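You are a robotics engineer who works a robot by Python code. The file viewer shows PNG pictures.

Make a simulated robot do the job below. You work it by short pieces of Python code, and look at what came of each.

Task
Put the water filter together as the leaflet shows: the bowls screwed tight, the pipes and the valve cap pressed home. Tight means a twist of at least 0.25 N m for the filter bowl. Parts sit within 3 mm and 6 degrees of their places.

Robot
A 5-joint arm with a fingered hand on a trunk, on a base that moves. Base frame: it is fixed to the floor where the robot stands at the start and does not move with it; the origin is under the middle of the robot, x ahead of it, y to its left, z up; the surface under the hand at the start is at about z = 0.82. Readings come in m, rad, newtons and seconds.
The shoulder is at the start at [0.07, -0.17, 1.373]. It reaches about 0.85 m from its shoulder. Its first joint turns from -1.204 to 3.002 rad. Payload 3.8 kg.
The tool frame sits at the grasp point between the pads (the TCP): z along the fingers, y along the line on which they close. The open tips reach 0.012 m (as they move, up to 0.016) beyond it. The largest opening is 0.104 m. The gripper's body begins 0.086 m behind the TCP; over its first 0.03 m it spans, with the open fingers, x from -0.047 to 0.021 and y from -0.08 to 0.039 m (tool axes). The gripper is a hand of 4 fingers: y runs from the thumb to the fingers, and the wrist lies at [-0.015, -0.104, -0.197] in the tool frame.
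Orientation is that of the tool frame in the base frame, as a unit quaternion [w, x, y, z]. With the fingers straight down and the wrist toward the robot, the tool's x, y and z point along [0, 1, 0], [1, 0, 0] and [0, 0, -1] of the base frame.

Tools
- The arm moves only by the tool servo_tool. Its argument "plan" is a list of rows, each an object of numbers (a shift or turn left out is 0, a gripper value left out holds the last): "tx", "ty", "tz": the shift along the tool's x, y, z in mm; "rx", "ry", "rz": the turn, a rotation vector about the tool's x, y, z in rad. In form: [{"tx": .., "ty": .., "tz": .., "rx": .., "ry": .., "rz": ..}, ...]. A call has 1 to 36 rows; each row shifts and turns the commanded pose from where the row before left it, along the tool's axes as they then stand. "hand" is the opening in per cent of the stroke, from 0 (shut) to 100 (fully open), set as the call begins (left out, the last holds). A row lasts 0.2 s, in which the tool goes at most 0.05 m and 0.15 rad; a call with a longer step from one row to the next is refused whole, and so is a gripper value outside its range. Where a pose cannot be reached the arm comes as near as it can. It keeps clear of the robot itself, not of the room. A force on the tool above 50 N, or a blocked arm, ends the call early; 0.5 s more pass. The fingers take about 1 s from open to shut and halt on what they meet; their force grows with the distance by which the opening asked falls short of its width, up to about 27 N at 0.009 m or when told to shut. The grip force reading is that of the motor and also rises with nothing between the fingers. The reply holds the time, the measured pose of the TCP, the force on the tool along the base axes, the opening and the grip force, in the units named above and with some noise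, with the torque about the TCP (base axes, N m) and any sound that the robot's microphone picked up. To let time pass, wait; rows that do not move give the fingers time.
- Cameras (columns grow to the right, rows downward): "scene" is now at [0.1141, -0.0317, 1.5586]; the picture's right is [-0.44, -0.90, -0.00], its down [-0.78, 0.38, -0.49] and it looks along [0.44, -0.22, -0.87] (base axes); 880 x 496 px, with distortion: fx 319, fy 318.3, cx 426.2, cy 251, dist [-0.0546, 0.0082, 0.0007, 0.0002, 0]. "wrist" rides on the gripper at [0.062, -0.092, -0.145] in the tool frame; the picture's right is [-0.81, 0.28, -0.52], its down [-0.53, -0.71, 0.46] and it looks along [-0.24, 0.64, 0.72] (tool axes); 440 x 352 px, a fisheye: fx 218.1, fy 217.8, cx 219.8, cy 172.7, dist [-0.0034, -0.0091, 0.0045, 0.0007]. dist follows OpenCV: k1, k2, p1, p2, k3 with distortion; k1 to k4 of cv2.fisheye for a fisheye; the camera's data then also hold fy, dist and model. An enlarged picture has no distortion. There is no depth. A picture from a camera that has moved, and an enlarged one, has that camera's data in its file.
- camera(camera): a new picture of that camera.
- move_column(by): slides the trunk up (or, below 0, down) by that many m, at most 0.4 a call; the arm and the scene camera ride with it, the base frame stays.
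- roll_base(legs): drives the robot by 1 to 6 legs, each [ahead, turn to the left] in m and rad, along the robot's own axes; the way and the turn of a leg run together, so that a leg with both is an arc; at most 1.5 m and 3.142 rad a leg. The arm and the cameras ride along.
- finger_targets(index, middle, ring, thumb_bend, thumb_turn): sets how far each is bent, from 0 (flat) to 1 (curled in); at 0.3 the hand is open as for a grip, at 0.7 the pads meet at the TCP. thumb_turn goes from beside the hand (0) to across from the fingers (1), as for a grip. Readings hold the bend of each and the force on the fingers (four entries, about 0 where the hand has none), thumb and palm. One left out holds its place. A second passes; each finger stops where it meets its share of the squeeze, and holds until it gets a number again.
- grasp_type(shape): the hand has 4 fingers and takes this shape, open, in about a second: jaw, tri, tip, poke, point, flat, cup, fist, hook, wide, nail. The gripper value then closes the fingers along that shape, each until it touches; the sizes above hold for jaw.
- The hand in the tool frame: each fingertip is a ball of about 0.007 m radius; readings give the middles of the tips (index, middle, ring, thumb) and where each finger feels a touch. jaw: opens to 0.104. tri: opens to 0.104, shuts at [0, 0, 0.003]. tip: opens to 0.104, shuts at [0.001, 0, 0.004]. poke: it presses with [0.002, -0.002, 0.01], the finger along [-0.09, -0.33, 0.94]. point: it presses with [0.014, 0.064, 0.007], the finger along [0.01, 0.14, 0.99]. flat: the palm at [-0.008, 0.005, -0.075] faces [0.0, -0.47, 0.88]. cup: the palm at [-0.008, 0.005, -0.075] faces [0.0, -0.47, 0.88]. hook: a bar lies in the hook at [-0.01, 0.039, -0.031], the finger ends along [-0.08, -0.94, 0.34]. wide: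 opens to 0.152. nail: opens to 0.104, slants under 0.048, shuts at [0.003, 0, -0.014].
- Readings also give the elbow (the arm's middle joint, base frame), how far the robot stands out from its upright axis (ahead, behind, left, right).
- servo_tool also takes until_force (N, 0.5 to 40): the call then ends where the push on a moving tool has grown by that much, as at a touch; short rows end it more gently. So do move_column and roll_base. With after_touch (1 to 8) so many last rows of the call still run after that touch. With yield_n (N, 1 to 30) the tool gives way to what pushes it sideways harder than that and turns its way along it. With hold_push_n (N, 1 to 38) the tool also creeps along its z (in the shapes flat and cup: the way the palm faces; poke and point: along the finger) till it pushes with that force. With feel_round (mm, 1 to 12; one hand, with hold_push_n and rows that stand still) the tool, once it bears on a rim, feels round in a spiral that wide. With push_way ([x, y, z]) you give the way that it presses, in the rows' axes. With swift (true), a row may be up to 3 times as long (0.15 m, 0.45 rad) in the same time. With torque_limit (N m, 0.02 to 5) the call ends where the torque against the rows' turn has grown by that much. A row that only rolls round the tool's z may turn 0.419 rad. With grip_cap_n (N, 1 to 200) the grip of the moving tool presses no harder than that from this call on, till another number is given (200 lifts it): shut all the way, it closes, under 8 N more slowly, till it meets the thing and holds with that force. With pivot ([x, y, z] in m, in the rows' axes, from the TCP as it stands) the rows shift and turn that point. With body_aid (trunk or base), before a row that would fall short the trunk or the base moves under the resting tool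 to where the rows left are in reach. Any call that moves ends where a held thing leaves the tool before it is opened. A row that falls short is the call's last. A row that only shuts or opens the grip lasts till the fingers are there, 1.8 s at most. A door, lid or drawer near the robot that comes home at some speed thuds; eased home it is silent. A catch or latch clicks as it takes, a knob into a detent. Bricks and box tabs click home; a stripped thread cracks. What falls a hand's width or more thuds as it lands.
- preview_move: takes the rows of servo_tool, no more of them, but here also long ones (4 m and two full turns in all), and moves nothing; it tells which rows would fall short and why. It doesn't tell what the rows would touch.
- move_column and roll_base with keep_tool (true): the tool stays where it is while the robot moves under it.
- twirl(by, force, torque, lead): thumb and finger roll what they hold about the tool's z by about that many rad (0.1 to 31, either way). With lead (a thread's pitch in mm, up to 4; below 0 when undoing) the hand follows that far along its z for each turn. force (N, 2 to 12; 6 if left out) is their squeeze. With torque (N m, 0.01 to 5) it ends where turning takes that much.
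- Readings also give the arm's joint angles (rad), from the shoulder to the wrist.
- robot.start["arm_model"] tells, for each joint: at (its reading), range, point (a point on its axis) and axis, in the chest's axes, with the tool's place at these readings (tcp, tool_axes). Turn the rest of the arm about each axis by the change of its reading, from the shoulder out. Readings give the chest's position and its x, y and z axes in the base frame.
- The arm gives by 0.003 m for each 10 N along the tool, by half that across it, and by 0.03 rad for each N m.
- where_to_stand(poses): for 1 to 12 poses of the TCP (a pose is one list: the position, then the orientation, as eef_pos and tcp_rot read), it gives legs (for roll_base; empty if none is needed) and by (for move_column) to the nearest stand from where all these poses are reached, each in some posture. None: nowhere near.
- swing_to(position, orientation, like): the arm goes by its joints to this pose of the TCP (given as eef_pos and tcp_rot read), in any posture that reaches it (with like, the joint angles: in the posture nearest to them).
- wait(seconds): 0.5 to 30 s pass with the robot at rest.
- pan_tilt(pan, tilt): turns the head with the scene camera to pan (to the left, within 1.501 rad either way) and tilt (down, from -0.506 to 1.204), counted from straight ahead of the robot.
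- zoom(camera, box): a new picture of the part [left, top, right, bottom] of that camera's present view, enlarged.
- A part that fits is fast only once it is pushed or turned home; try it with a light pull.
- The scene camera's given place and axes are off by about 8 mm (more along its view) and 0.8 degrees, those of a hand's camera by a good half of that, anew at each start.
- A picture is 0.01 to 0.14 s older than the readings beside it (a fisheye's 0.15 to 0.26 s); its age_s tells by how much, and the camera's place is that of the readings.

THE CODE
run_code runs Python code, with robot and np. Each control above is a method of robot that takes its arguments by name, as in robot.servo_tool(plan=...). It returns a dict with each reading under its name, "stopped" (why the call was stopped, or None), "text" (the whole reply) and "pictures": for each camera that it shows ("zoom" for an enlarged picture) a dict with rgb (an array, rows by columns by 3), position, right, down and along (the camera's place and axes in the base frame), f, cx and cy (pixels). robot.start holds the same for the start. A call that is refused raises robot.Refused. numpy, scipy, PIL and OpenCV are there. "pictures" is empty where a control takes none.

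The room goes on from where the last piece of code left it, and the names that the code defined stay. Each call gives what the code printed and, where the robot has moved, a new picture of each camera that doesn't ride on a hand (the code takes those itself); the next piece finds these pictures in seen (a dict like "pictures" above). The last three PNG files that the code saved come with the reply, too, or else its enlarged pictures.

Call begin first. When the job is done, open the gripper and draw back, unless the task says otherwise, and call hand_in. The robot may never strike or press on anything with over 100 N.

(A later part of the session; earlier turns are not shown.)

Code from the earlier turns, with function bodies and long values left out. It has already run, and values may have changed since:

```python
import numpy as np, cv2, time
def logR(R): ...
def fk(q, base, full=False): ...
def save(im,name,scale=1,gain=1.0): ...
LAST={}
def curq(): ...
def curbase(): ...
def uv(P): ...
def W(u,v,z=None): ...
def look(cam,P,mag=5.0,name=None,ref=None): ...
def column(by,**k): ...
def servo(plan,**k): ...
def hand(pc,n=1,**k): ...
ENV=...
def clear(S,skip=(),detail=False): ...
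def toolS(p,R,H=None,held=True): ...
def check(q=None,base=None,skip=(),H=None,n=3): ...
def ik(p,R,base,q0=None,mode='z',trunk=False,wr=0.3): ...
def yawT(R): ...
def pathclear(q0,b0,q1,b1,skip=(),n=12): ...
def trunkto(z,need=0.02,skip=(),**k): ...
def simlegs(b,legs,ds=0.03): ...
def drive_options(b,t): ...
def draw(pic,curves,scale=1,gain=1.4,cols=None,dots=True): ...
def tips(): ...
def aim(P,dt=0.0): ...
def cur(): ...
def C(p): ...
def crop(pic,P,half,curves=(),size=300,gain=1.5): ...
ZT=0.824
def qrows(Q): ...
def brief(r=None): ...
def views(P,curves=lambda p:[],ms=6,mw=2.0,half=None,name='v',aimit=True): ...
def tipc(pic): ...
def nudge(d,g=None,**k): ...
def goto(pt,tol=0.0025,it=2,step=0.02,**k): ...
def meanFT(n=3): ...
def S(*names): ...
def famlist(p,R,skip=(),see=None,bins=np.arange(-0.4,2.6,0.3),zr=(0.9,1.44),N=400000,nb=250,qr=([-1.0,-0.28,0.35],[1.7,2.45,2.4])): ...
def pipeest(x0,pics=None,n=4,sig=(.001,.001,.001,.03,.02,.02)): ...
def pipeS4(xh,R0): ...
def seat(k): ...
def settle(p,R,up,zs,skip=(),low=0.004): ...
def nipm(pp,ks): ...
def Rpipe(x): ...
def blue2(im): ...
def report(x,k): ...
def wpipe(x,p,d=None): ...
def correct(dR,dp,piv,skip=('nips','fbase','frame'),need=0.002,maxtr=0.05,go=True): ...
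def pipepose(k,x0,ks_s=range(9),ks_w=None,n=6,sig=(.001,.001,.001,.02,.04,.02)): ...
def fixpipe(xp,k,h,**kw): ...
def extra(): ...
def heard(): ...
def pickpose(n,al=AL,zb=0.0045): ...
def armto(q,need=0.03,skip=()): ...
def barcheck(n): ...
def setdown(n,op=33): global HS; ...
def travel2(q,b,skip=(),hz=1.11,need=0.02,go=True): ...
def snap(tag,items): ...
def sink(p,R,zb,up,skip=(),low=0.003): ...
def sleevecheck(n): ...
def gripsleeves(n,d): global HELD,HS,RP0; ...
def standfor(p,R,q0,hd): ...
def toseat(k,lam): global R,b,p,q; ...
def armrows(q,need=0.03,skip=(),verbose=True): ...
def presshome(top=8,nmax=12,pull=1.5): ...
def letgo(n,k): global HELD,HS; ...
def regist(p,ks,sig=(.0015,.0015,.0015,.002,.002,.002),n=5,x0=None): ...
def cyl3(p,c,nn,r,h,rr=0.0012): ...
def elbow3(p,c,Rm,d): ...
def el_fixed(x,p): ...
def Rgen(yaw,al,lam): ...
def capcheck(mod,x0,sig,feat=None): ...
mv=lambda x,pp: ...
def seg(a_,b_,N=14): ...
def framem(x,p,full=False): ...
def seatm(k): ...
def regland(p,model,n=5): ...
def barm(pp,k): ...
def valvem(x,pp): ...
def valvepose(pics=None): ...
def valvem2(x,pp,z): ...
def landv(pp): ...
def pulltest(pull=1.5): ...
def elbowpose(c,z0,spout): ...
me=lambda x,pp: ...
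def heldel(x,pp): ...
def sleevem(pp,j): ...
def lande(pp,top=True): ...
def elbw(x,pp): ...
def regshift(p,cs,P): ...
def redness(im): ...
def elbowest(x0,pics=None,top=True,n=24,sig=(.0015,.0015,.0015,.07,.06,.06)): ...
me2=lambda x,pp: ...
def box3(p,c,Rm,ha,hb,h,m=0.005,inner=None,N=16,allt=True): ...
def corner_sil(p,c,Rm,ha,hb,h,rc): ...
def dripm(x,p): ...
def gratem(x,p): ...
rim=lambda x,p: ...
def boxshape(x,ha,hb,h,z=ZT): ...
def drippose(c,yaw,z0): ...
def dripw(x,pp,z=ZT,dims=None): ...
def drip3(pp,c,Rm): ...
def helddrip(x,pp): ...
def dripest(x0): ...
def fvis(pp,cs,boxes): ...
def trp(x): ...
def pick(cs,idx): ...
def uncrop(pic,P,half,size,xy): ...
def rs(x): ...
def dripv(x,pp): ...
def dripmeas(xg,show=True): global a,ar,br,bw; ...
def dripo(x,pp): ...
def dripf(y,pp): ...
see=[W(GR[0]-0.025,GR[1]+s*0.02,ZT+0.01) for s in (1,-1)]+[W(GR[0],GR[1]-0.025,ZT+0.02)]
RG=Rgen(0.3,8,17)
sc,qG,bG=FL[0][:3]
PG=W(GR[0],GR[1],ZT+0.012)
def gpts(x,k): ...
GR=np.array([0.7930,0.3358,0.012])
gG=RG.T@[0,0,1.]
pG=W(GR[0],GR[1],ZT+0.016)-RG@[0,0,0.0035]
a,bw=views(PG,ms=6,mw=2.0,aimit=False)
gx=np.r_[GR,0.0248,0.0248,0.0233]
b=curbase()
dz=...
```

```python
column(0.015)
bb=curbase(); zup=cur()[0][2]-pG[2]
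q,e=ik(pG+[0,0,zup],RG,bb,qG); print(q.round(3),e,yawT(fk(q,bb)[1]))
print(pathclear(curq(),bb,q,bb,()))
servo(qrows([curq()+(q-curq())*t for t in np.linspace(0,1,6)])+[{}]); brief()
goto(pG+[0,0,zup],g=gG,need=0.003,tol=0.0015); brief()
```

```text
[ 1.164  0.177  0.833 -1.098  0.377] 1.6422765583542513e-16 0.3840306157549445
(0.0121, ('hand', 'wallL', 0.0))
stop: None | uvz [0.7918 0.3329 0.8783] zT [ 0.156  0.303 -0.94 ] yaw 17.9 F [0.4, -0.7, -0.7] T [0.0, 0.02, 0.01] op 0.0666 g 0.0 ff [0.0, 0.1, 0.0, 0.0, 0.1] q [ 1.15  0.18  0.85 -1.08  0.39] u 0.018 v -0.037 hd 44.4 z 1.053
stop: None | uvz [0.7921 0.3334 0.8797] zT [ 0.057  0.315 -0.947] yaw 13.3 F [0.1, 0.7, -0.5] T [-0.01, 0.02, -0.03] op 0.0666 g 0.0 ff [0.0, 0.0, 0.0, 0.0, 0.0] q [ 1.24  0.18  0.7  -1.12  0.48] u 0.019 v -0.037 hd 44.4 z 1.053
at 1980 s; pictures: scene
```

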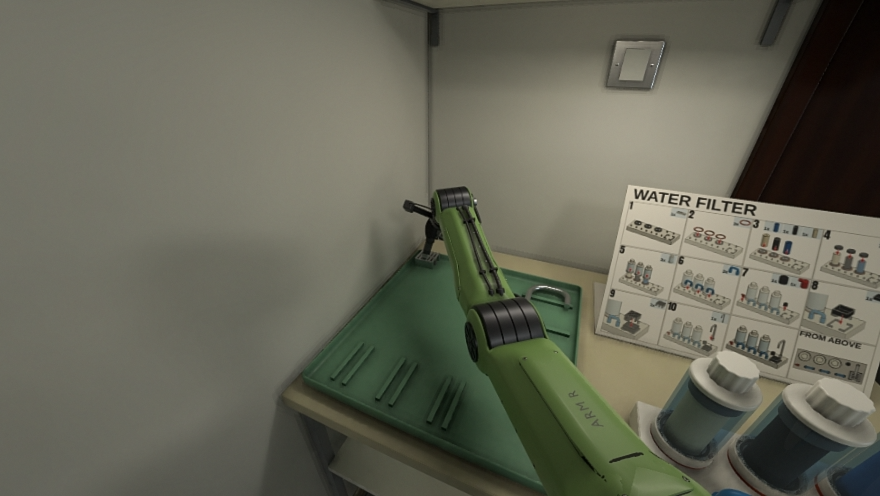

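```python
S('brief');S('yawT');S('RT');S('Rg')
p,R=cur(); print(uv(R.T).round(3)); print(uv(RG.T).round(3)); print((R.T@[0,0,1.]).round(3),gG.round(3),yawT(R),yawT(RG))
print(uv(fk(q,bb)[1].T).round(3))
```

```text
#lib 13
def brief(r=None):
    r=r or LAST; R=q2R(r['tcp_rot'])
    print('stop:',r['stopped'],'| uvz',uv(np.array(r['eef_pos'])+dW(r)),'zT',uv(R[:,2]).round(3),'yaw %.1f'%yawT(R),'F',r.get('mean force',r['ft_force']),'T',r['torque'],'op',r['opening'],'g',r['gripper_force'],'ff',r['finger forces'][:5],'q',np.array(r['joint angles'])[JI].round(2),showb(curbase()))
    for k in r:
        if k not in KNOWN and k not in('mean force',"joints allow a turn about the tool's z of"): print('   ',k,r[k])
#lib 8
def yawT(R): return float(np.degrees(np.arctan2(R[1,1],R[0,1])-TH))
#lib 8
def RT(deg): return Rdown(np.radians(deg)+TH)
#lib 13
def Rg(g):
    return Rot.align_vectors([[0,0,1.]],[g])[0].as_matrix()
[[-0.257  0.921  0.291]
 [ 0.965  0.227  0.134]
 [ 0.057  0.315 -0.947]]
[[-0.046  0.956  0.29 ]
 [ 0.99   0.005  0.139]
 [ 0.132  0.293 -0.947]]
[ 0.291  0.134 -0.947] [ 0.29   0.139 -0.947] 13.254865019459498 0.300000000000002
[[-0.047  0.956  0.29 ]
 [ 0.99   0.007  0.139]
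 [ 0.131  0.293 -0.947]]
at 1980 s; pictures: none, as the robot has not moved
```

```python
_M=np.array(robot.start['arm_model']['tool_axes']).T; _U,_,_V=np.linalg.svd(_M); R0=_U@_V
_p,_R=fk(curq(),curbase()); print(uv(_p-cur()[0]).round(4),logR(_R@cur()[1].T).round(4))
import dis,types
def gnames(co):
    s={i.argval for i in dis.get_instructions(co) if i.opname in('LOAD_GLOBAL',)}
    for c_ in co.co_consts:
        if isinstance(c_,types.CodeType): s|=gnames(c_)
    return s
USED={}
for _n,_f in list(globals().items()):
    if isinstance(_f,types.FunctionType) and _f.__globals__ is globals():
        for _g in gnames(_f.__code__):
            if _g in globals() and not isinstance(globals()[_g],(types.FunctionType,types.ModuleType,type)): USED.setdefault(_g,[]).append(_n)
print({k_:(v_[:3]) for k_,v_ in sorted(USED.items())})
```

```text
[0.0015 0.0026 0.0012] [-0.001  -0.0014  0.0005]
{'ALD': ['align', 'truetcp', 'ringstate'], 'AT': ['family'], 'AX': ['fk_chest', 'family'], 'BC': ['onbase', 'setbase'], 'BPOSE': ['onbase', 'setbase', 'findbase'], 'BYAW': ['placepose', 'place3', 'seat'], 'CAL': ['calset'], 'CT': ['capworld', 'overcap'], 'DD': ['dripw', 'drip3'], 'DW': ['dW'], 'EA': ['elbowpose'], 'ED': ['me', 'heldel', 'elbw'], 'EL_': ['elbowpose'], 'ENV': ['clear', 'gripcart', 'release'], 'EU': ['top'], 'EV': ['top'], 'EY': ['elbowpose'], 'EZ': ['hovercart', 'pickcap'], 'FE': ['feats'], 'FKD': ['rec'], 'FR': ['landv', 'dripmeas'], 'GT': ['lineplan', 'goto', 'spot'], 'HELD': ['toolS'], 'HS': ['toolS'], 'JI': ['curq', 'brief', 'stq'], 'KNOWN': ['brief', 'twirl', 'extra'], 'LAST': ['cur', 'curq', 'curbase'], 'Lp': ['rs'], 'MOUNT': ['cal', 'ba', '_cal0'], 'NG': ['pick3', 'place3', 'heldpipe4'], 'NIP': ['basem', 'placepose', 'place3'], 'NIP0': ['setbase', 'findbase'], 'OBJ':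 ['doit'], 'ONBASE': ['setbase', 'letgo'], 'P': ['rs', 'dripmeas'], 'PD': ['pipew', 'heldpipe', 'pipefull'], 'PD2': ['wpipe', 'barm', 'sleevem'], 'PEGS': ['align'], 'PICS': ['C', 'keep', 'feats'], 'PIPE': ['pickpose', 'pick3', 'barcheck'], 'PIV': ['iky', 'yawstep', 'regrip'], 'POS': ['hovercart', 'hoverknob', 'pickcap'], 'PT': ['fk_chest', 'family'], 'Pbase': ['calset'], 'Pleaf': ['calset'], 'Ptray': ['calset'], 'Q0': ['fk_chest', 'family'], 'QPL': ['toseat'], 'R': ['toseat'], 'R0': ['fk_chest', 'family'], 'RD0': ['helddrip'], 'RE0': ['heldel'], 'RNG': ['ik', 'stands', 'fixyaw'], 'RP0': ['pipeest', 'pipestate', 'gripsleeves'], 'SK': ['basem', 'ringstate', 'overcart'], 'SK0': ['setbase'], 'TCP0': ['fk_chest', 'family'], 'TH': ['uv', 'B', 'W'], 'TN': ['doit'], 'UP': ['mv', 'landv', 'barm'], 'VD': ['mv', 'valvem', 'valvem2'], 'WC_R': ['wristpic'], 'WC_T': ['wristpic'], 'WREF': ['wristpic'], 'XY': ['hovercart', 'overcart', 'pickcap'], 'ZB': ['m', 'sm', 'basem'], 'ZT': ['rm', 'hovercart', 'pipew'], 'a': ['rs', 'dripmeas'], 'ar': ['rs', 'dripmeas'], 'b': ['toseat'], 'br': ['rs', 'dripmeas'], 'bw': ['rs', 'dripmeas'], 'ims': ['doit'], 'oa': ['rs'], 'ob': ['rs'], 'obs': ['resid'], 'p': ['barcheck', 'sleevecheck', 'toseat'], 'q': ['toseat'], 'robot': ['swingq', 'shot', 'zoombox'], 'sift': ['feats'], 'src': ['S'], 'xz': ['mk'], 'z': ['m']}
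at 1980 s; pictures: none, as the robot has not moved
```

```python
for yaw,al,lam in ((0.7,8,17),(0.7,8,20),(5,8,17)):
    RG=Rgen(yaw,al,lam); pG=W(GR[0],GR[1],ZT+0.016)-RG@[0,0,0.0035]
    print(yaw,al,lam,clear(toolS(pG,RG),('grate',),3))
    FL=famlist(pG,RG,skip=('grate',),see=see,bins=np.array([-0.3,-0.1,0.05,0.2,0.4,0.7]))
```

```text
0.7 8 17 [('trayrim', 0.0012), ('table', 0.0078), ('wallL', 0.0186)]
0 sc 2.34 [ 0.98  0.4   0.83 -1.04  0.7 ] u -0.025 v 0.037 hd 50.0 z 1.111 ('rails', 0.0671) vis 0.005
1 sc 2.50 [ 1.02  0.5   0.75 -1.02  0.75] u -0.029 v -0.010 hd 57.9 z 1.101 ('wallL', 0.0728) vis 0.001
0.7 8 20 [('trayrim', 0.0012), ('table', 0.0078), ('wallL', 0.028)]
0 sc 2.59 [ 1.08  0.4   0.71 -0.99  0.72] u -0.030 v 0.001 hd 51.8 z 1.088 ('rails', 0.0721) vis 0.007
1 sc 2.54 [ 1.04  0.44  0.67 -0.93  0.76] u -0.028 v -0.018 hd 55.5 z 1.113 ('wallL', 0.0825) vis 0.005
5 8 17 [('trayrim', 0.0012), ('table', 0.0078), ('wallL', 0.0285)]
0 sc 2.56 [ 1.18  0.39  0.68 -1.06  0.6 ] u -0.028 v -0.007 hd 51.9 z 1.046 ('rails', 0.0588) vis 0.007
1 sc 2.50 [ 1.15  0.41  0.65 -1.01  0.63] u -0.027 v -0.019 hd 53.9 z 1.068 ('rails', 0.0747) vis 0.006
at 1980 s; pictures: none, as the robot has not moved
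```

```python
RG=Rgen(0.7,8,20); pG=W(GR[0],GR[1],ZT+0.016)-RG@[0,0,0.0035]; gG=RG.T@[0,0,1.]
FL=famlist(pG,RG,skip=('grate',),see=see,bins=np.array([0.2,0.42])); sc,qG,bG=FL[0][:3]
column(0.06); nudge([-0.05,-0.08,0],need=0.008); brief()
qh,e=ik(pG+W(-0.04,-0.07,0),RG,bG,qG); print(qh.round(2),e)
travel2(qh,bG,hz=0.93,need=0.02); brief()
bb=curbase(); zup=bb[3]-bG[3]; q,e=ik(pG+[0,0,zup],RG,bb,qG); print(q.round(2),e,yawT(fk(q,bb)[1]),zup)
```

```text
0 sc 2.62 [ 1.11  0.42  0.7  -1.01  0.71] u -0.033 v -0.005 hd 53.0 z 1.071 ('rails', 0.0653) vis 0.006
stop: None | uvz [0.7432 0.2537 0.9391] zT [ 0.1    0.305 -0.947] yaw 6.3 F [-0.5, 0.6, -0.1] T [0.08, 0.01, -0.02] op 0.0666 g 0.0 ff [0.0, 0.1, 0.0, 0.0, 0.0] q [ 0.92  0.26  1.38 -1.5   0.61] u 0.017 v -0.037 hd 44.4 z 1.111
[ 0.8   0.51  1.27 -1.35  0.94] 2.4105070102965276e-14
Traceback (most recent call last):
  File "code296", line 5, in <module>
    travel2(qh,bG,hz=0.93,need=0.02); brief()
    ~~~~~~~^^^^^^^^^^^^^^^^^^^^^^^^^
RuntimeError: travel2: [('TAD', 0.01), ('ATD', 0.01), ('TDA', -0.02), ('ADT', 0.01), ('DAT', -0.02), ('DTA', -0.02)]
at 1983 s; pictures: scene
```

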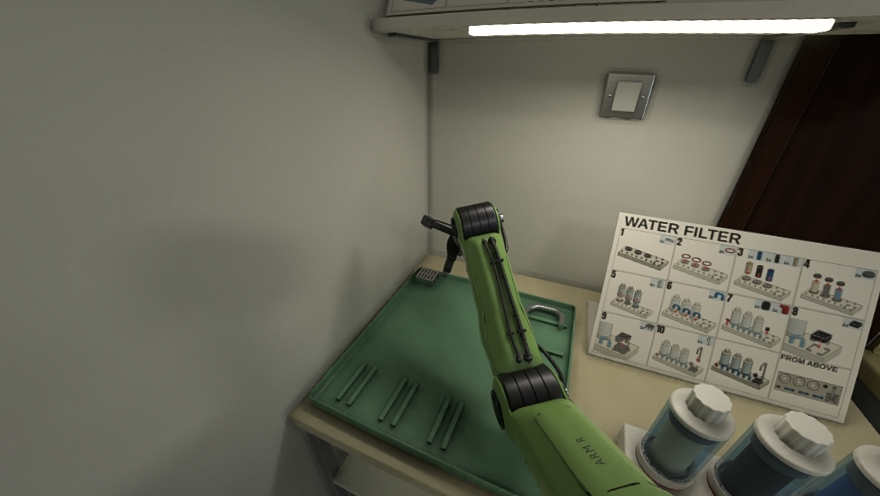

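```python
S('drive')
b1=bG.copy(); b1[3]=bG[3]+0.09; b0=curbase(); b0[3]=b1[3]
print(check())
for o_ in drive_options(b0,b1):
    L_=[check(qh,x_,(),n=1) for x_ in simlegs(b0,o_,0.03)]
    print(np.round(o_,2).tolist(),[min((c_[k_][0] for c_ in L_),key=lambda t_:t_[1]) for k_ in ('hand','arm','body')])
```

```text
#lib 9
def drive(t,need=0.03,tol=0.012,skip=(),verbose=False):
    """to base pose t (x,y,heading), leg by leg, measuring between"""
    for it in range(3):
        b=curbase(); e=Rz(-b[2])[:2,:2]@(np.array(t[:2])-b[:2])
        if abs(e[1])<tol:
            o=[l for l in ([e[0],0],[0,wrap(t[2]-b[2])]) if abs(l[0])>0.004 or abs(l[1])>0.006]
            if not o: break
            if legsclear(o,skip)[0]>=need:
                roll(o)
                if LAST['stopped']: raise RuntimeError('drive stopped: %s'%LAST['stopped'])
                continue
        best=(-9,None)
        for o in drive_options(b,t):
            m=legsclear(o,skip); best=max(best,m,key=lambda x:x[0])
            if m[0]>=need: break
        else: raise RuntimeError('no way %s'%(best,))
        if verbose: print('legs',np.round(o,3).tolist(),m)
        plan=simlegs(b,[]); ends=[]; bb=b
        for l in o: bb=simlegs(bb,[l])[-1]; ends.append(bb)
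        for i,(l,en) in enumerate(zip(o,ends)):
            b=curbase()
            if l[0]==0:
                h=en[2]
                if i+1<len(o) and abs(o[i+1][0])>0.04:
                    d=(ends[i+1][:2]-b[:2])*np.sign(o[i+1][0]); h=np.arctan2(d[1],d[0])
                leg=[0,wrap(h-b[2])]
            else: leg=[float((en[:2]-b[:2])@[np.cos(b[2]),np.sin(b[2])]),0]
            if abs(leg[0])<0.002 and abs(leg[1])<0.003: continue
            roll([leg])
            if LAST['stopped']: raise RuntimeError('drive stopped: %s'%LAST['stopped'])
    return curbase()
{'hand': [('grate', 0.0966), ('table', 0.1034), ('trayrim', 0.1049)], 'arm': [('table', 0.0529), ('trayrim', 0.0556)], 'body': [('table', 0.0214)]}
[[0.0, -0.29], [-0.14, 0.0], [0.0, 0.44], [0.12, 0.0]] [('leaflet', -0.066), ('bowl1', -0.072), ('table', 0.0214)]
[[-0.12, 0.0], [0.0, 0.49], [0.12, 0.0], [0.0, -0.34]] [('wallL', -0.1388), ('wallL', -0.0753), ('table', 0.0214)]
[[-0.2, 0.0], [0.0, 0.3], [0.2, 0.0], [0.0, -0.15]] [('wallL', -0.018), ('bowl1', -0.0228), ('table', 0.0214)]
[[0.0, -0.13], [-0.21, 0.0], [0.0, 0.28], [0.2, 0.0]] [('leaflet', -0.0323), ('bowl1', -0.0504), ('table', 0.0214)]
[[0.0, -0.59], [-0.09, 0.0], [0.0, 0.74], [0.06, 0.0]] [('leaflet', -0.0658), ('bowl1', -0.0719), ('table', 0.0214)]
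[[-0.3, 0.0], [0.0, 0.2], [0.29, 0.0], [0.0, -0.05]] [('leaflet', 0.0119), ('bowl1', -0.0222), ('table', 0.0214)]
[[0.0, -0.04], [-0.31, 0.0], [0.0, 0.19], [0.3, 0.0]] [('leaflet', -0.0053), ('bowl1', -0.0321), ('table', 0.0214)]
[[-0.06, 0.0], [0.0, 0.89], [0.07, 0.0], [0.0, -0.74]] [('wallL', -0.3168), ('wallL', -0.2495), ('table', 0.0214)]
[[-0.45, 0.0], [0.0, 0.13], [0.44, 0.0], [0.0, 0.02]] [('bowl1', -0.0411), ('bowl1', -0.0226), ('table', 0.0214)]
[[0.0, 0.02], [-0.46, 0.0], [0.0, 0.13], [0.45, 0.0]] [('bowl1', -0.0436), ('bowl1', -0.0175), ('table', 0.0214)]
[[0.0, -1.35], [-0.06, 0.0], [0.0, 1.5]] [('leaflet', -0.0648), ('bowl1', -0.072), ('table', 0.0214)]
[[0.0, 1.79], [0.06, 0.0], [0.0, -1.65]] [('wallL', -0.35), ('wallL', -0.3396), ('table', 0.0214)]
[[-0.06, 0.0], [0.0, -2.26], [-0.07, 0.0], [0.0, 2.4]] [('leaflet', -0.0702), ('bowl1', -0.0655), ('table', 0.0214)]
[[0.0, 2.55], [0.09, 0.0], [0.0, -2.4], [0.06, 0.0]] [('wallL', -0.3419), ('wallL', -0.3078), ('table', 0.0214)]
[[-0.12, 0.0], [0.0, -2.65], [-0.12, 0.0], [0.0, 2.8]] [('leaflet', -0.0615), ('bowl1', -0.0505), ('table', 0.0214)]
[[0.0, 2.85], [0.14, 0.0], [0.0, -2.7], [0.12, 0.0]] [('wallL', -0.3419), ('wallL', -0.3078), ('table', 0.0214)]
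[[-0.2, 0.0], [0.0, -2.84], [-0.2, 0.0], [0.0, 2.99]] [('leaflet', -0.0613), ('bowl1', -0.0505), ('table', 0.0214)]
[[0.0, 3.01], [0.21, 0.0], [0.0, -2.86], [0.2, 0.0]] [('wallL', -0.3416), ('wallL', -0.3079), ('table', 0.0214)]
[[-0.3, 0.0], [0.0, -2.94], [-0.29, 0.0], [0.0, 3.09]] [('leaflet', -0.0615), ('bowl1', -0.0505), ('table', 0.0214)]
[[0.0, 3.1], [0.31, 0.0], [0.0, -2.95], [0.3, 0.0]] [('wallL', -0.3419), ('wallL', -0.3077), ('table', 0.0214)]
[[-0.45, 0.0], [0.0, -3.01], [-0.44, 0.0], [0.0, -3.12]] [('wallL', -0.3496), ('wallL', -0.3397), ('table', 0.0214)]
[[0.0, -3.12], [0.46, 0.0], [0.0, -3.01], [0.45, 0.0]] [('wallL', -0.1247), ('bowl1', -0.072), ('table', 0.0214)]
at 1983 s; pictures: none, as the robot has not moved
```

```python
qh,e=ik(pG+W(-0.08,-0.09,0),RG,bG,qG); print(qh.round(2),e)
travel2(qh,bG,hz=1.11,need=0.02); brief()
trunkto(bG[3]+0.07,need=0.015); brief()
bb=curbase(); zup=bb[3]-bG[3]; q,e=ik(pG+[0,0,zup],RG,bb,qG); print(q.round(2),e,yawT(fk(q,bb)[1]),zup)
```

```text
[ 0.67  0.54  1.52 -1.5   1.03] 1.257618779195976e-12
travel TAD 0.021
stop: None | uvz [0.7117 0.2433 1.1117] zT [ 0.198  0.315 -0.928] yaw -11.0 F [-0.8, -0.6, 0.1] T [0.0, 0.0, 0.0] op 0.0666 g 0.1 ff [0.1, 0.0, 0.0, 0.1, 0.0] q [ 0.67  0.54  1.53 -1.5   1.03] u -0.033 v -0.004 hd 53.1 z 1.340
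stop: None | uvz [0.7125 0.2431 0.9128] zT [ 0.199  0.316 -0.928] yaw -11.0 F [1.0, 0.0, -0.3] T [-0.01, -0.01, -0.03] op 0.0666 g 0.1 ff [0.0, 0.0, 0.0, 0.1, 0.0] q [ 0.66  0.54  1.53 -1.5   1.03] u -0.033 v -0.005 hd 53.1 z 1.144
[ 1.1   0.42  0.71 -1.02  0.72] 2.2785759556205935e-14 0.5459433610726011 0.07376196181071615
at 1998 s; pictures: scene
```

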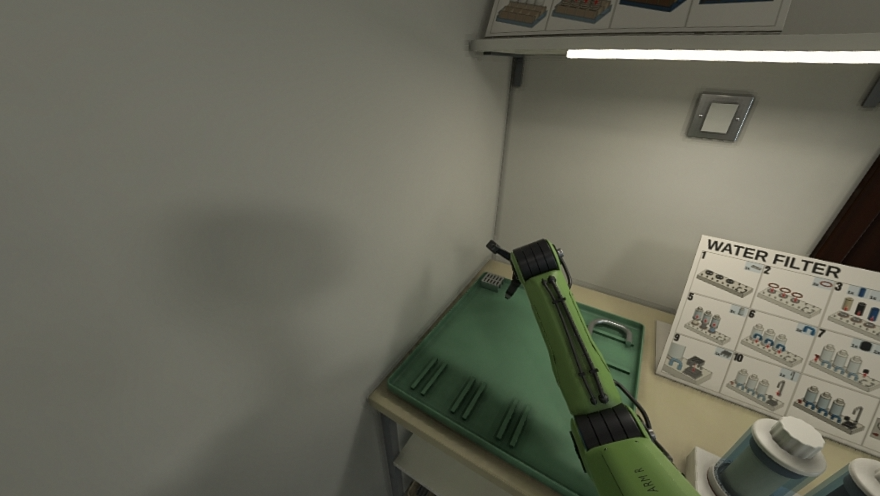

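```python
goto(pG+[0,0,zup],g=gG,need=0.008,tol=0.0015,it=3); brief()
column(pG[2]+0.022-cur()[0][2],until_force=3); brief()
a,bw=views(PG,ms=6,mw=2.0,aimit=True)
gx=np.r_[GR,0.0248,0.0248,0.0233]
save(np.hstack([crop(a,PG,0.06,gratem(gx,a)+tipc(a),700,2.2),crop(bw,PG,0.06,gratem(gx,bw)+tipc(bw),700,2.)]),'v.png')
print([uv(t_).round(4) for t_ in tips()])
```

```text
stop: None | uvz [0.7921 0.3349 0.9172] zT [ 0.129  0.345 -0.93 ] yaw 0.8 F [0.2, 0.1, 0.0] T [-0.01, 0.02, -0.01] op 0.0666 g 0.2 ff [0.0, 0.0, 0.1, 0.0, 0.0] q [ 1.11  0.42  0.72 -1.02  0.71] u -0.032 v -0.005 hd 53.1 z 1.144
stop: None | uvz [0.7917 0.3344 0.866 ] zT [ 0.129  0.345 -0.93 ] yaw 0.8 F [0.0, 0.8, 0.1] T [-0.04, 0.03, 0.02] op 0.0666 g 0.0 ff [0.0, 0.0, 0.1, 0.0, 0.1] q [ 1.1   0.42  0.72 -1.02  0.71] u -0.032 v -0.005 hd 53.1 z 1.091
[array([0.8314, 0.3372, 0.8678]), array([0.7818, 0.31  , 0.906 ]), array([0.7793, 0.2913, 0.9079]), array([0.7511, 0.3358, 0.8578])]
at 2006 s; pictures: scene, v.png
```

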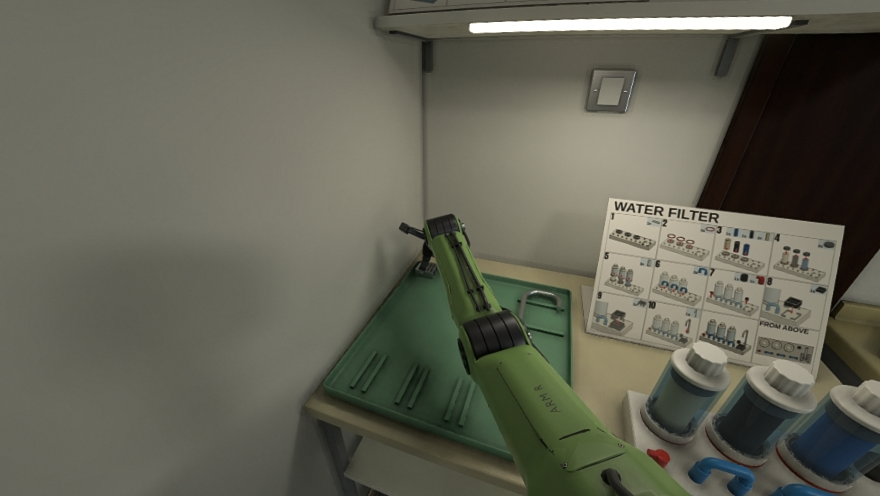

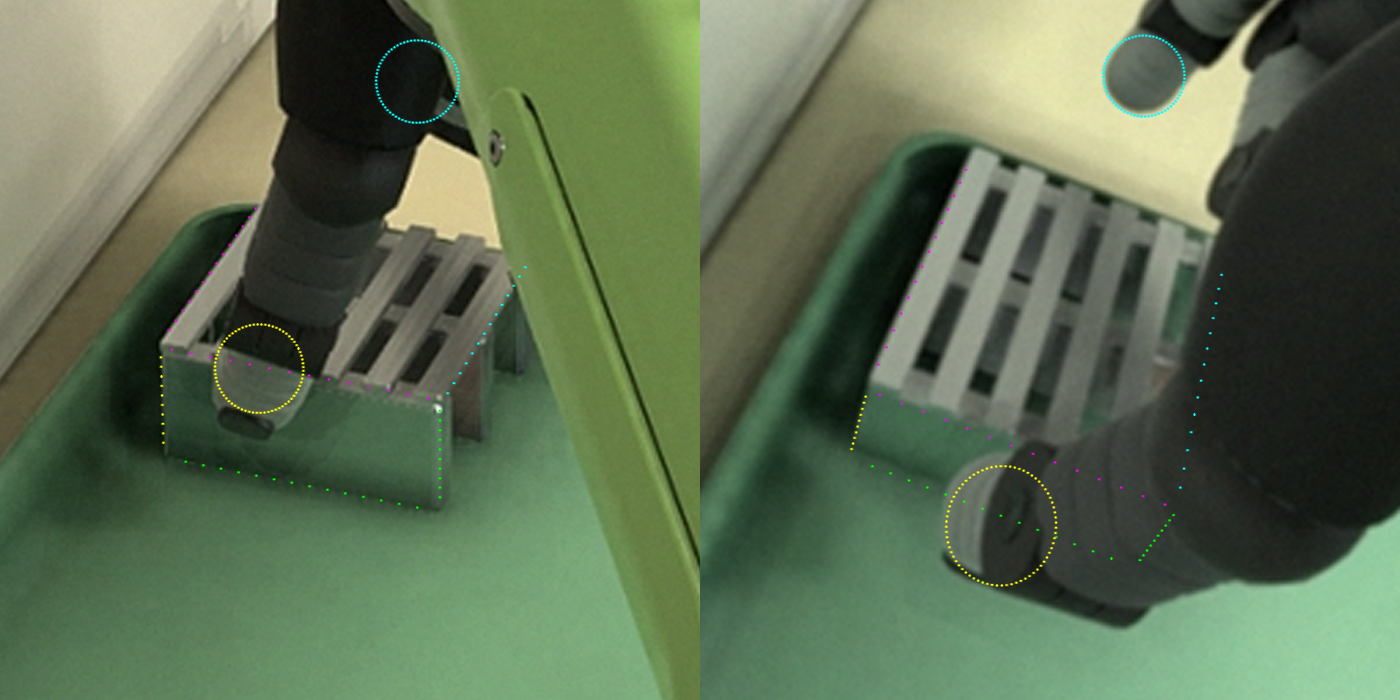

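```python
hand(60,3); 
r=column(-0.015,until_force=2.5); brief()
r=column(-0.007,until_force=2); brief()
print([uv(t_).round(4) for t_ in tips()])
servo([{}]*6,hand=0,grip_cap_n=6); brief()
print([uv(t_).round(4) for t_ in tips()])
a,bw=views(PG,ms=6,mw=2.0,aimit=False)
save(np.hstack([crop(a,PG,0.06,gratem(gx,a),700,2.2),crop(bw,PG,0.06,gratem(gx,bw),700,2.)]),'v.png')
```

```text
stop: None | uvz [0.7924 0.3351 0.8495] zT [ 0.129  0.345 -0.93 ] yaw 0.8 F [0.7, 0.7, 0.1] T [-0.02, -0.01, 0.01] op 0.0631 g 0.0 ff [0.0, 0.0, 0.0, 0.0, 0.0] q [ 1.11  0.42  0.72 -1.02  0.71] u -0.032 v -0.005 hd 53.1 z 1.075
stop: None | uvz [0.7926 0.3331 0.8421] zT [ 0.129  0.345 -0.93 ] yaw 0.8 F [0.4, 0.0, 0.4] T [0.02, 0.01, 0.04] op 0.0636 g 0.0 ff [0.2, 0.0, 0.0, 0.1, 0.3] q [ 1.11  0.42  0.72 -1.02  0.71] u -0.034 v -0.005 hd 53.1 z 1.068
    touch [None, None, None, [-0.0062, -0.0432, 0.0104]]
[array([0.8299, 0.335 , 0.8436]), array([0.7826, 0.3087, 0.8825]), array([0.78  , 0.2899, 0.8844]), array([0.7543, 0.3337, 0.8332])]
stop: None | uvz [0.7934 0.3344 0.8418] zT [ 0.129  0.345 -0.93 ] yaw 0.8 F [0.2, 0.17, 0.0] T [0.0, 0.04, 0.0] op 0.053 g 5.1 ff [3.2, 0.0, 0.0, 0.1, 3.3] q [ 1.11  0.42  0.72 -1.02  0.71] u -0.034 v -0.005 hd 53.1 z 1.068
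    touch [[0.0003, 0.0316, 0.0055], None, None, [0.0, -0.0221, 0.0039]]
[array([0.8313, 0.3364, 0.8432]), array([0.7847, 0.3092, 0.8833]), array([0.7804, 0.2904, 0.8863]), array([0.7658, 0.3354, 0.8357])]
at 2013 s; pictures: scene, v.png
```

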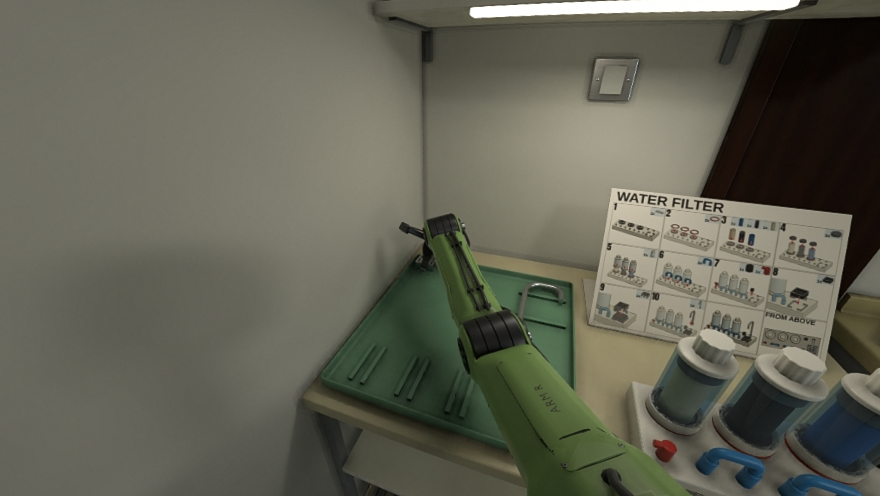

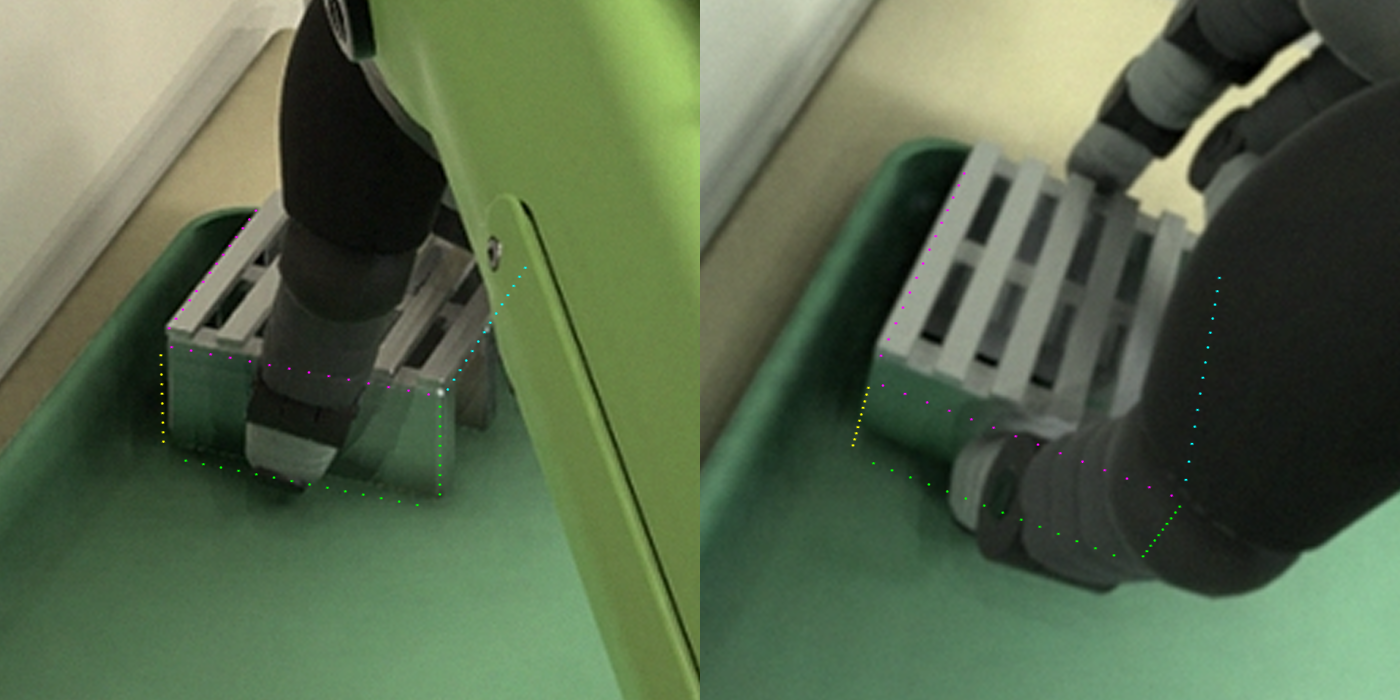

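```python
servo([{}]*3,hand=0,grip_cap_n=9); brief()
r=column(0.005,until_force=4); print(meanFT(3)); brief()
a,bw=views(PG,ms=6,mw=2.0,aimit=False)
save(np.hstack([crop(a,PG,0.06,gratem(gx,a),700,2.2),crop(bw,PG,0.06,gratem(gx,bw),700,2.)]),'v.png')
```

```text
stop: None | uvz [0.7934 0.3345 0.842 ] zT [ 0.129  0.345 -0.93 ] yaw 0.8 F [0.11, 0.21, 0.13] T [0.01, 0.0, 0.0] op 0.0498 g 8.9 ff [7.7, 0.0, 0.1, 0.0, 8.3] q [ 1.11  0.42  0.72 -1.02  0.71] u -0.034 v -0.005 hd 53.1 z 1.068
    touch [[0.0001, 0.0316, 0.0049], None, None, [-0.0008, -0.022, 0.0035]]
(array([-0.9133,  0.0733, -0.2033]), array([-0.0033, -0.0133,  0.0033]))
stop: None | uvz [0.7921 0.335  0.8475] zT [ 0.129  0.345 -0.93 ] yaw 0.8 F [-0.93, -0.1, -0.18] T [0.01, 0.0, 0.01] op 0.0461 g 9.1 ff [7.7, 0.0, 0.0, 0.1, 8.4] q [ 1.11  0.42  0.72 -1.02  0.71] u -0.032 v -0.005 hd 53.1 z 1.073
    touch [[0.0002, 0.0302, 0.0029], None, None, [-0.0007, -0.0208, 0.004]]
at 2018 s; pictures: scene, v.png
```

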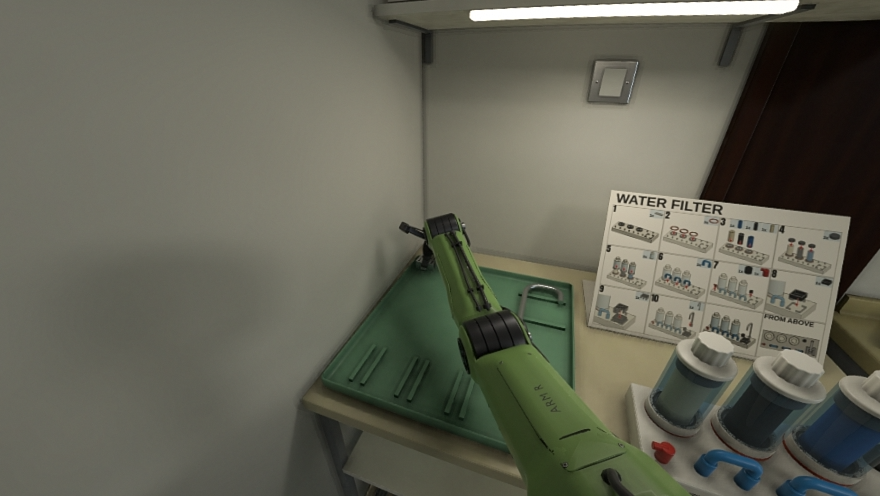

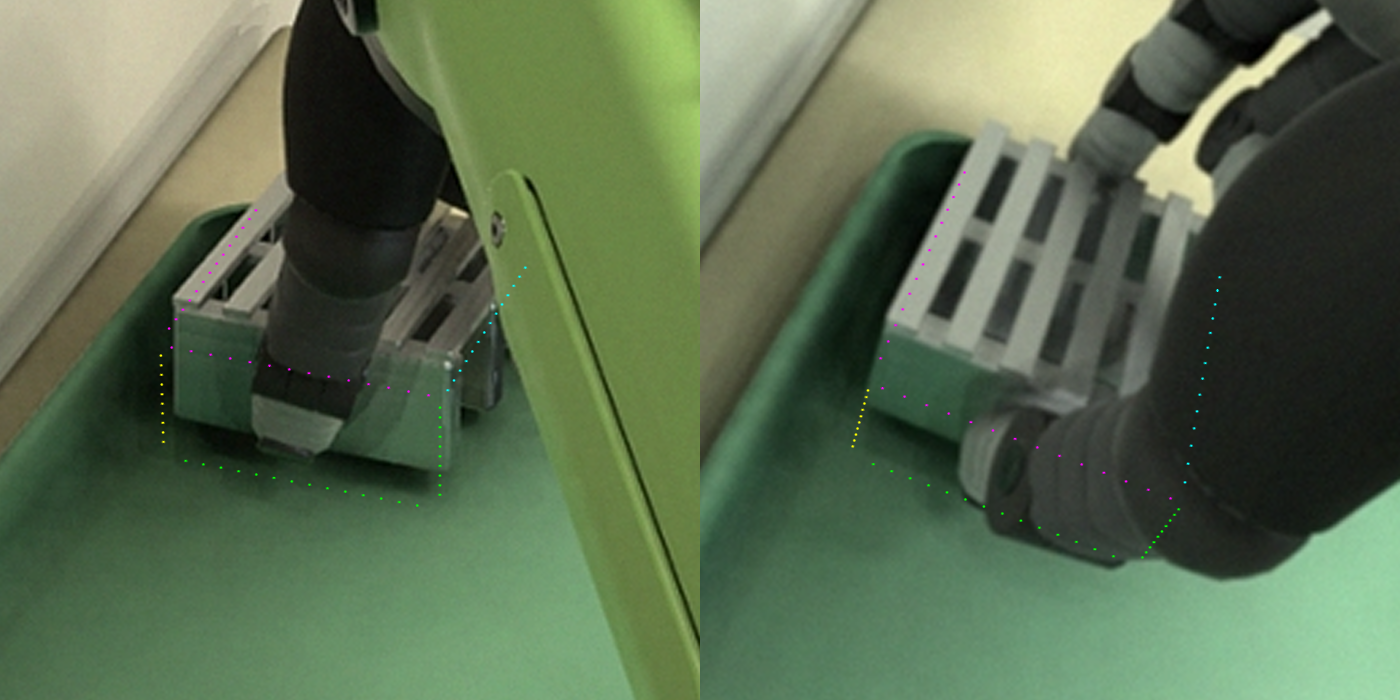

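```python
ENV['grate']=[('box',2,2.1,2,2.1,0,0.1)]
print(ENV['rails'])
nudge([-0.015,-0.01,0.008],need=0.001); brief()
nudge([-0.10,-0.09,0.0],need=0.002,step=0.015); brief()
for i in range(8):
    r=column(-0.003,until_force=2); F,T=meanFT(1); print(uv(cur()[0]).round(4),r['stopped'],F.round(2))
    if F[2]>1.0 or r['stopped']: break
brief()
a,bw=views(cur()[0],ms=6,mw=2.0,aimit=True)
save(np.hstack([crop(a,cur()[0],0.06,(),700,2.2),crop(bw,cur()[0],0.06,(),700,2.)]),'v.png')
```

```text
[('box', 0.39, 0.482, 0.33, 0.338, 0.824, 0.831), ('box', 0.39, 0.482, 0.306, 0.314, 0.824, 0.831), ('box', 0.39, 0.482, 0.239, 0.247, 0.824, 0.831), ('box', 0.39, 0.482, 0.215, 0.223, 0.824, 0.831), ('box', 0.39, 0.482, 0.147, 0.155, 0.824, 0.831), ('box', 0.39, 0.482, 0.123, 0.131, 0.824, 0.831)]
stop: None | uvz [0.7771 0.325  0.8553] zT [ 0.136  0.341 -0.93 ] yaw -0.7 F [0.7, 0.0, 0.1] T [0.01, -0.01, 0.01] op 0.0461 g 9.6 ff [8.1, 0.1, 0.0, 0.0, 8.1] q [ 1.02  0.43  0.92 -1.15  0.76] u -0.032 v -0.006 hd 53.1 z 1.073
    touch [[0.0009, 0.0301, 0.002], None, None, [0.0, -0.0209, 0.0042]]
Traceback (most recent call last):
  File "code302", line 4, in <module>
    nudge([-0.10,-0.09,0.0],need=0.002,step=0.015); brief()
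    ~~~~~^^^^^^^^^^^^^^^^^^^^^^^^^^^^^^^^^^^^^^^^^
RuntimeError: line too close (-0.0346, ('arm', 'table', 8))
at 2019 s; pictures: scene
```

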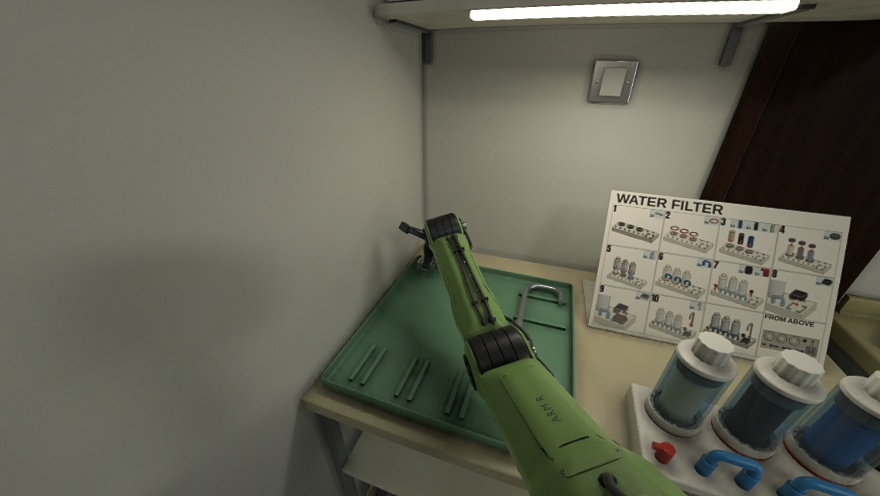

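```python
column(0.12); brief()
nudge([-0.11,-0.10,-0.10],need=0.01,step=0.015); brief(); print(check())
column(0.848-cur()[0][2],until_force=2)
for i in range(8):
    r=column(-0.002,until_force=2); F,T=meanFT(2); print(uv(cur()[0]).round(4),r['stopped'],F.round(2))
    if F[2]>0.8: break
brief()
a,bw=views(cur()[0],ms=6,mw=2.0,aimit=True)
save(np.hstack([crop(a,cur()[0],0.06,(),700,2.2),crop(bw,cur()[0],0.06,(),700,2.)]),'v.png')
```

```text
stop: None | uvz [0.7771 0.3256 0.9749] zT [ 0.136  0.341 -0.93 ] yaw -0.7 F [-0.3, 0.3, 0.0] T [-0.01, -0.01, -0.02] op 0.0461 g 9.1 ff [8.1, 0.1, 0.0, 0.1, 8.1] q [ 1.02  0.43  0.92 -1.15  0.76] u -0.032 v -0.004 hd 53.1 z 1.193
    touch [[0.0008, 0.0303, 0.0034], None, None, [-0.0002, -0.021, 0.004]]
stop: None | uvz [0.6682 0.2231 0.8756] zT [ 0.187  0.315 -0.93 ] yaw -9.1 F [-0.6, -0.7, 0.7] T [-0.02, 0.0, 0.05] op 0.0461 g 8.8 ff [8.2, 0.0, 0.0, 0.1, 8.1] q [ 0.39  0.54  1.67 -1.39  1.15] u -0.032 v -0.005 hd 53.1 z 1.193
    touch [[0.0008, 0.0293, 0.0021], None, None, [0.0, -0.0213, 0.0041]]
{'hand': [('table', 0.0424), ('spout', 0.1069), ('wallL', 0.115)], 'arm': [('trayrim', 0.0341), ('elbow', 0.038)], 'body': [('table', 0.0698)]}
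[0.6677 0.224  0.8482] None [ 0.08 -0.04 -0.44]
[0.6667 0.2221 0.8513] None [ 0.09 -0.1  -0.17]
[0.6699 0.2223 0.8527] the arm was blocked (forearm on something outside, right, 0.84 m up); the commanded pose is now the measured one [ 0.05  0.3  -0.36]
[0.67   0.2238 0.8519] None [ 0.12  0.06 -0.32]
[0.6703 0.2208 0.8536] the arm was blocked (forearm on something outside, right, 0.84 m up); the commanded pose is now the measured one [ 0.03  0.15 -0.57]
[0.6723 0.2211 0.8521] None [-0.01 -0.2  -0.12]
[0.6725 0.2197 0.854 ] the arm was blocked (forearm on something outside, right, 0.84 m up); the commanded pose is now the measured one [ 0.2  -0.05 -0.26]
[0.6731 0.2217 0.8521] None [ 0.11  0.06 -0.14]
stop: None | uvz [0.6731 0.2217 0.8521] zT [ 0.207  0.311 -0.928] yaw -9.3 F [0.39, 0.2, -0.25] T [0.0, 0.0, 0.0] op 0.046 g 9.0 ff [8.1, 0.0, 0.0, 0.0, 8.0] q [ 0.41  0.56  1.66 -1.38  1.14] u -0.037 v -0.004 hd 53.1 z 1.157
    touch [[0.0004, 0.0304, 0.0027], None, None, [-0.0021, -0.0203, 0.0047]]
    the forearm leant on something, up to 42 N 
    hardest press of base, trunk or arm so far 55 N
    stops so far 3
at 2041 s; hardest press of base, trunk or arm so far: 55 N; pictures: scene, v.png
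```

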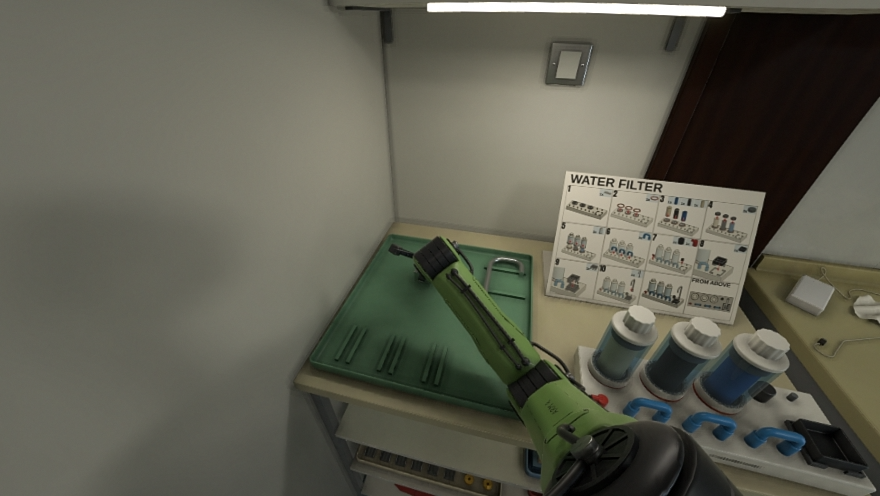

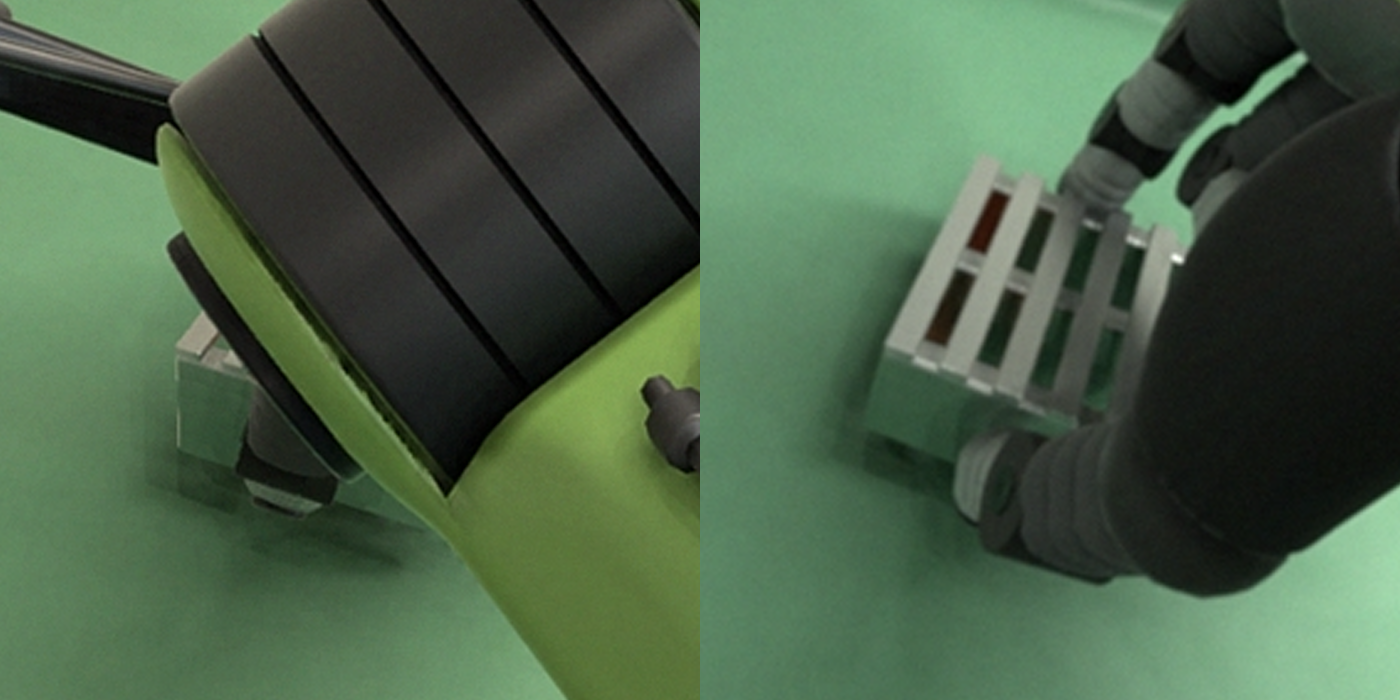

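```python
r=column(0.10); brief(); print(check())
print(r['text'][-600:])
aim(W(0.40,-0.05,0.84)); e1=C(look('scene',W(0.39,-0.04,0.84),4,'e1')); save(draw(e1,[],1,1.8),'v.png')
```

```text
stop: None | uvz [0.6743 0.2222 0.9483] zT [ 0.199  0.31  -0.93 ] yaw -9.3 F [0.3, 0.0, -0.2] T [-0.03, 0.04, 0.01] op 0.0464 g 9.3 ff [8.1, 0.0, 0.0, 0.0, 8.1] q [ 0.4   0.55  1.66 -1.39  1.14] u -0.032 v -0.004 hd 53.1 z 1.256
    touch [[-0.0007, 0.0314, 0.0032], None, None, [-0.0007, -0.0192, 0.0046]]
    the forearm leant on something, up to 41 N 
    hardest press of base, trunk or arm so far 55 N
    stops so far 3
{'hand': [('table', 0.1134), ('wallL', 0.1143), ('trayrim', 0.1512)], 'arm': [('bowl1', 0.0674), ('cap3', 0.0787)], 'body': [('table', 0.0696)]}
.0662], [-0.0003, -0.025, 0.0031]]
touch: [[-0.0007, 0.0314, 0.0032], -, -, [-0.0007, -0.0192, 0.0046]]
joint angles: [0.405, 0.553, 0.0, 1.66, 0.0, -1.389, 1.14]
elbow: [0.3546, -0.134, 1.0032]
the forearm leant on something, up to 41 N
trunk travel left (down, up): [-0.709, 0.231]
robot x, y, heading: [-0.0349, 0.0022, 0.682]
stands out: [0.635, 0.272, 0.309, 0.484]
chest position: [-0.0315, 0.0041, 1.2563]
chest axes: [[0.7757, 0.6311, -0.0001], [-0.6311, 0.7757, 0.0004], [0.0004, -0.0002, 1.0]]
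head pan, tilt: [-0.675, 0.651]
hardest press of base, trunk or arm so far: 55 N
stops so far: 3
at 2045 s; hardest press of base, trunk or arm so far: 55 N; pictures: scene, v.png
```

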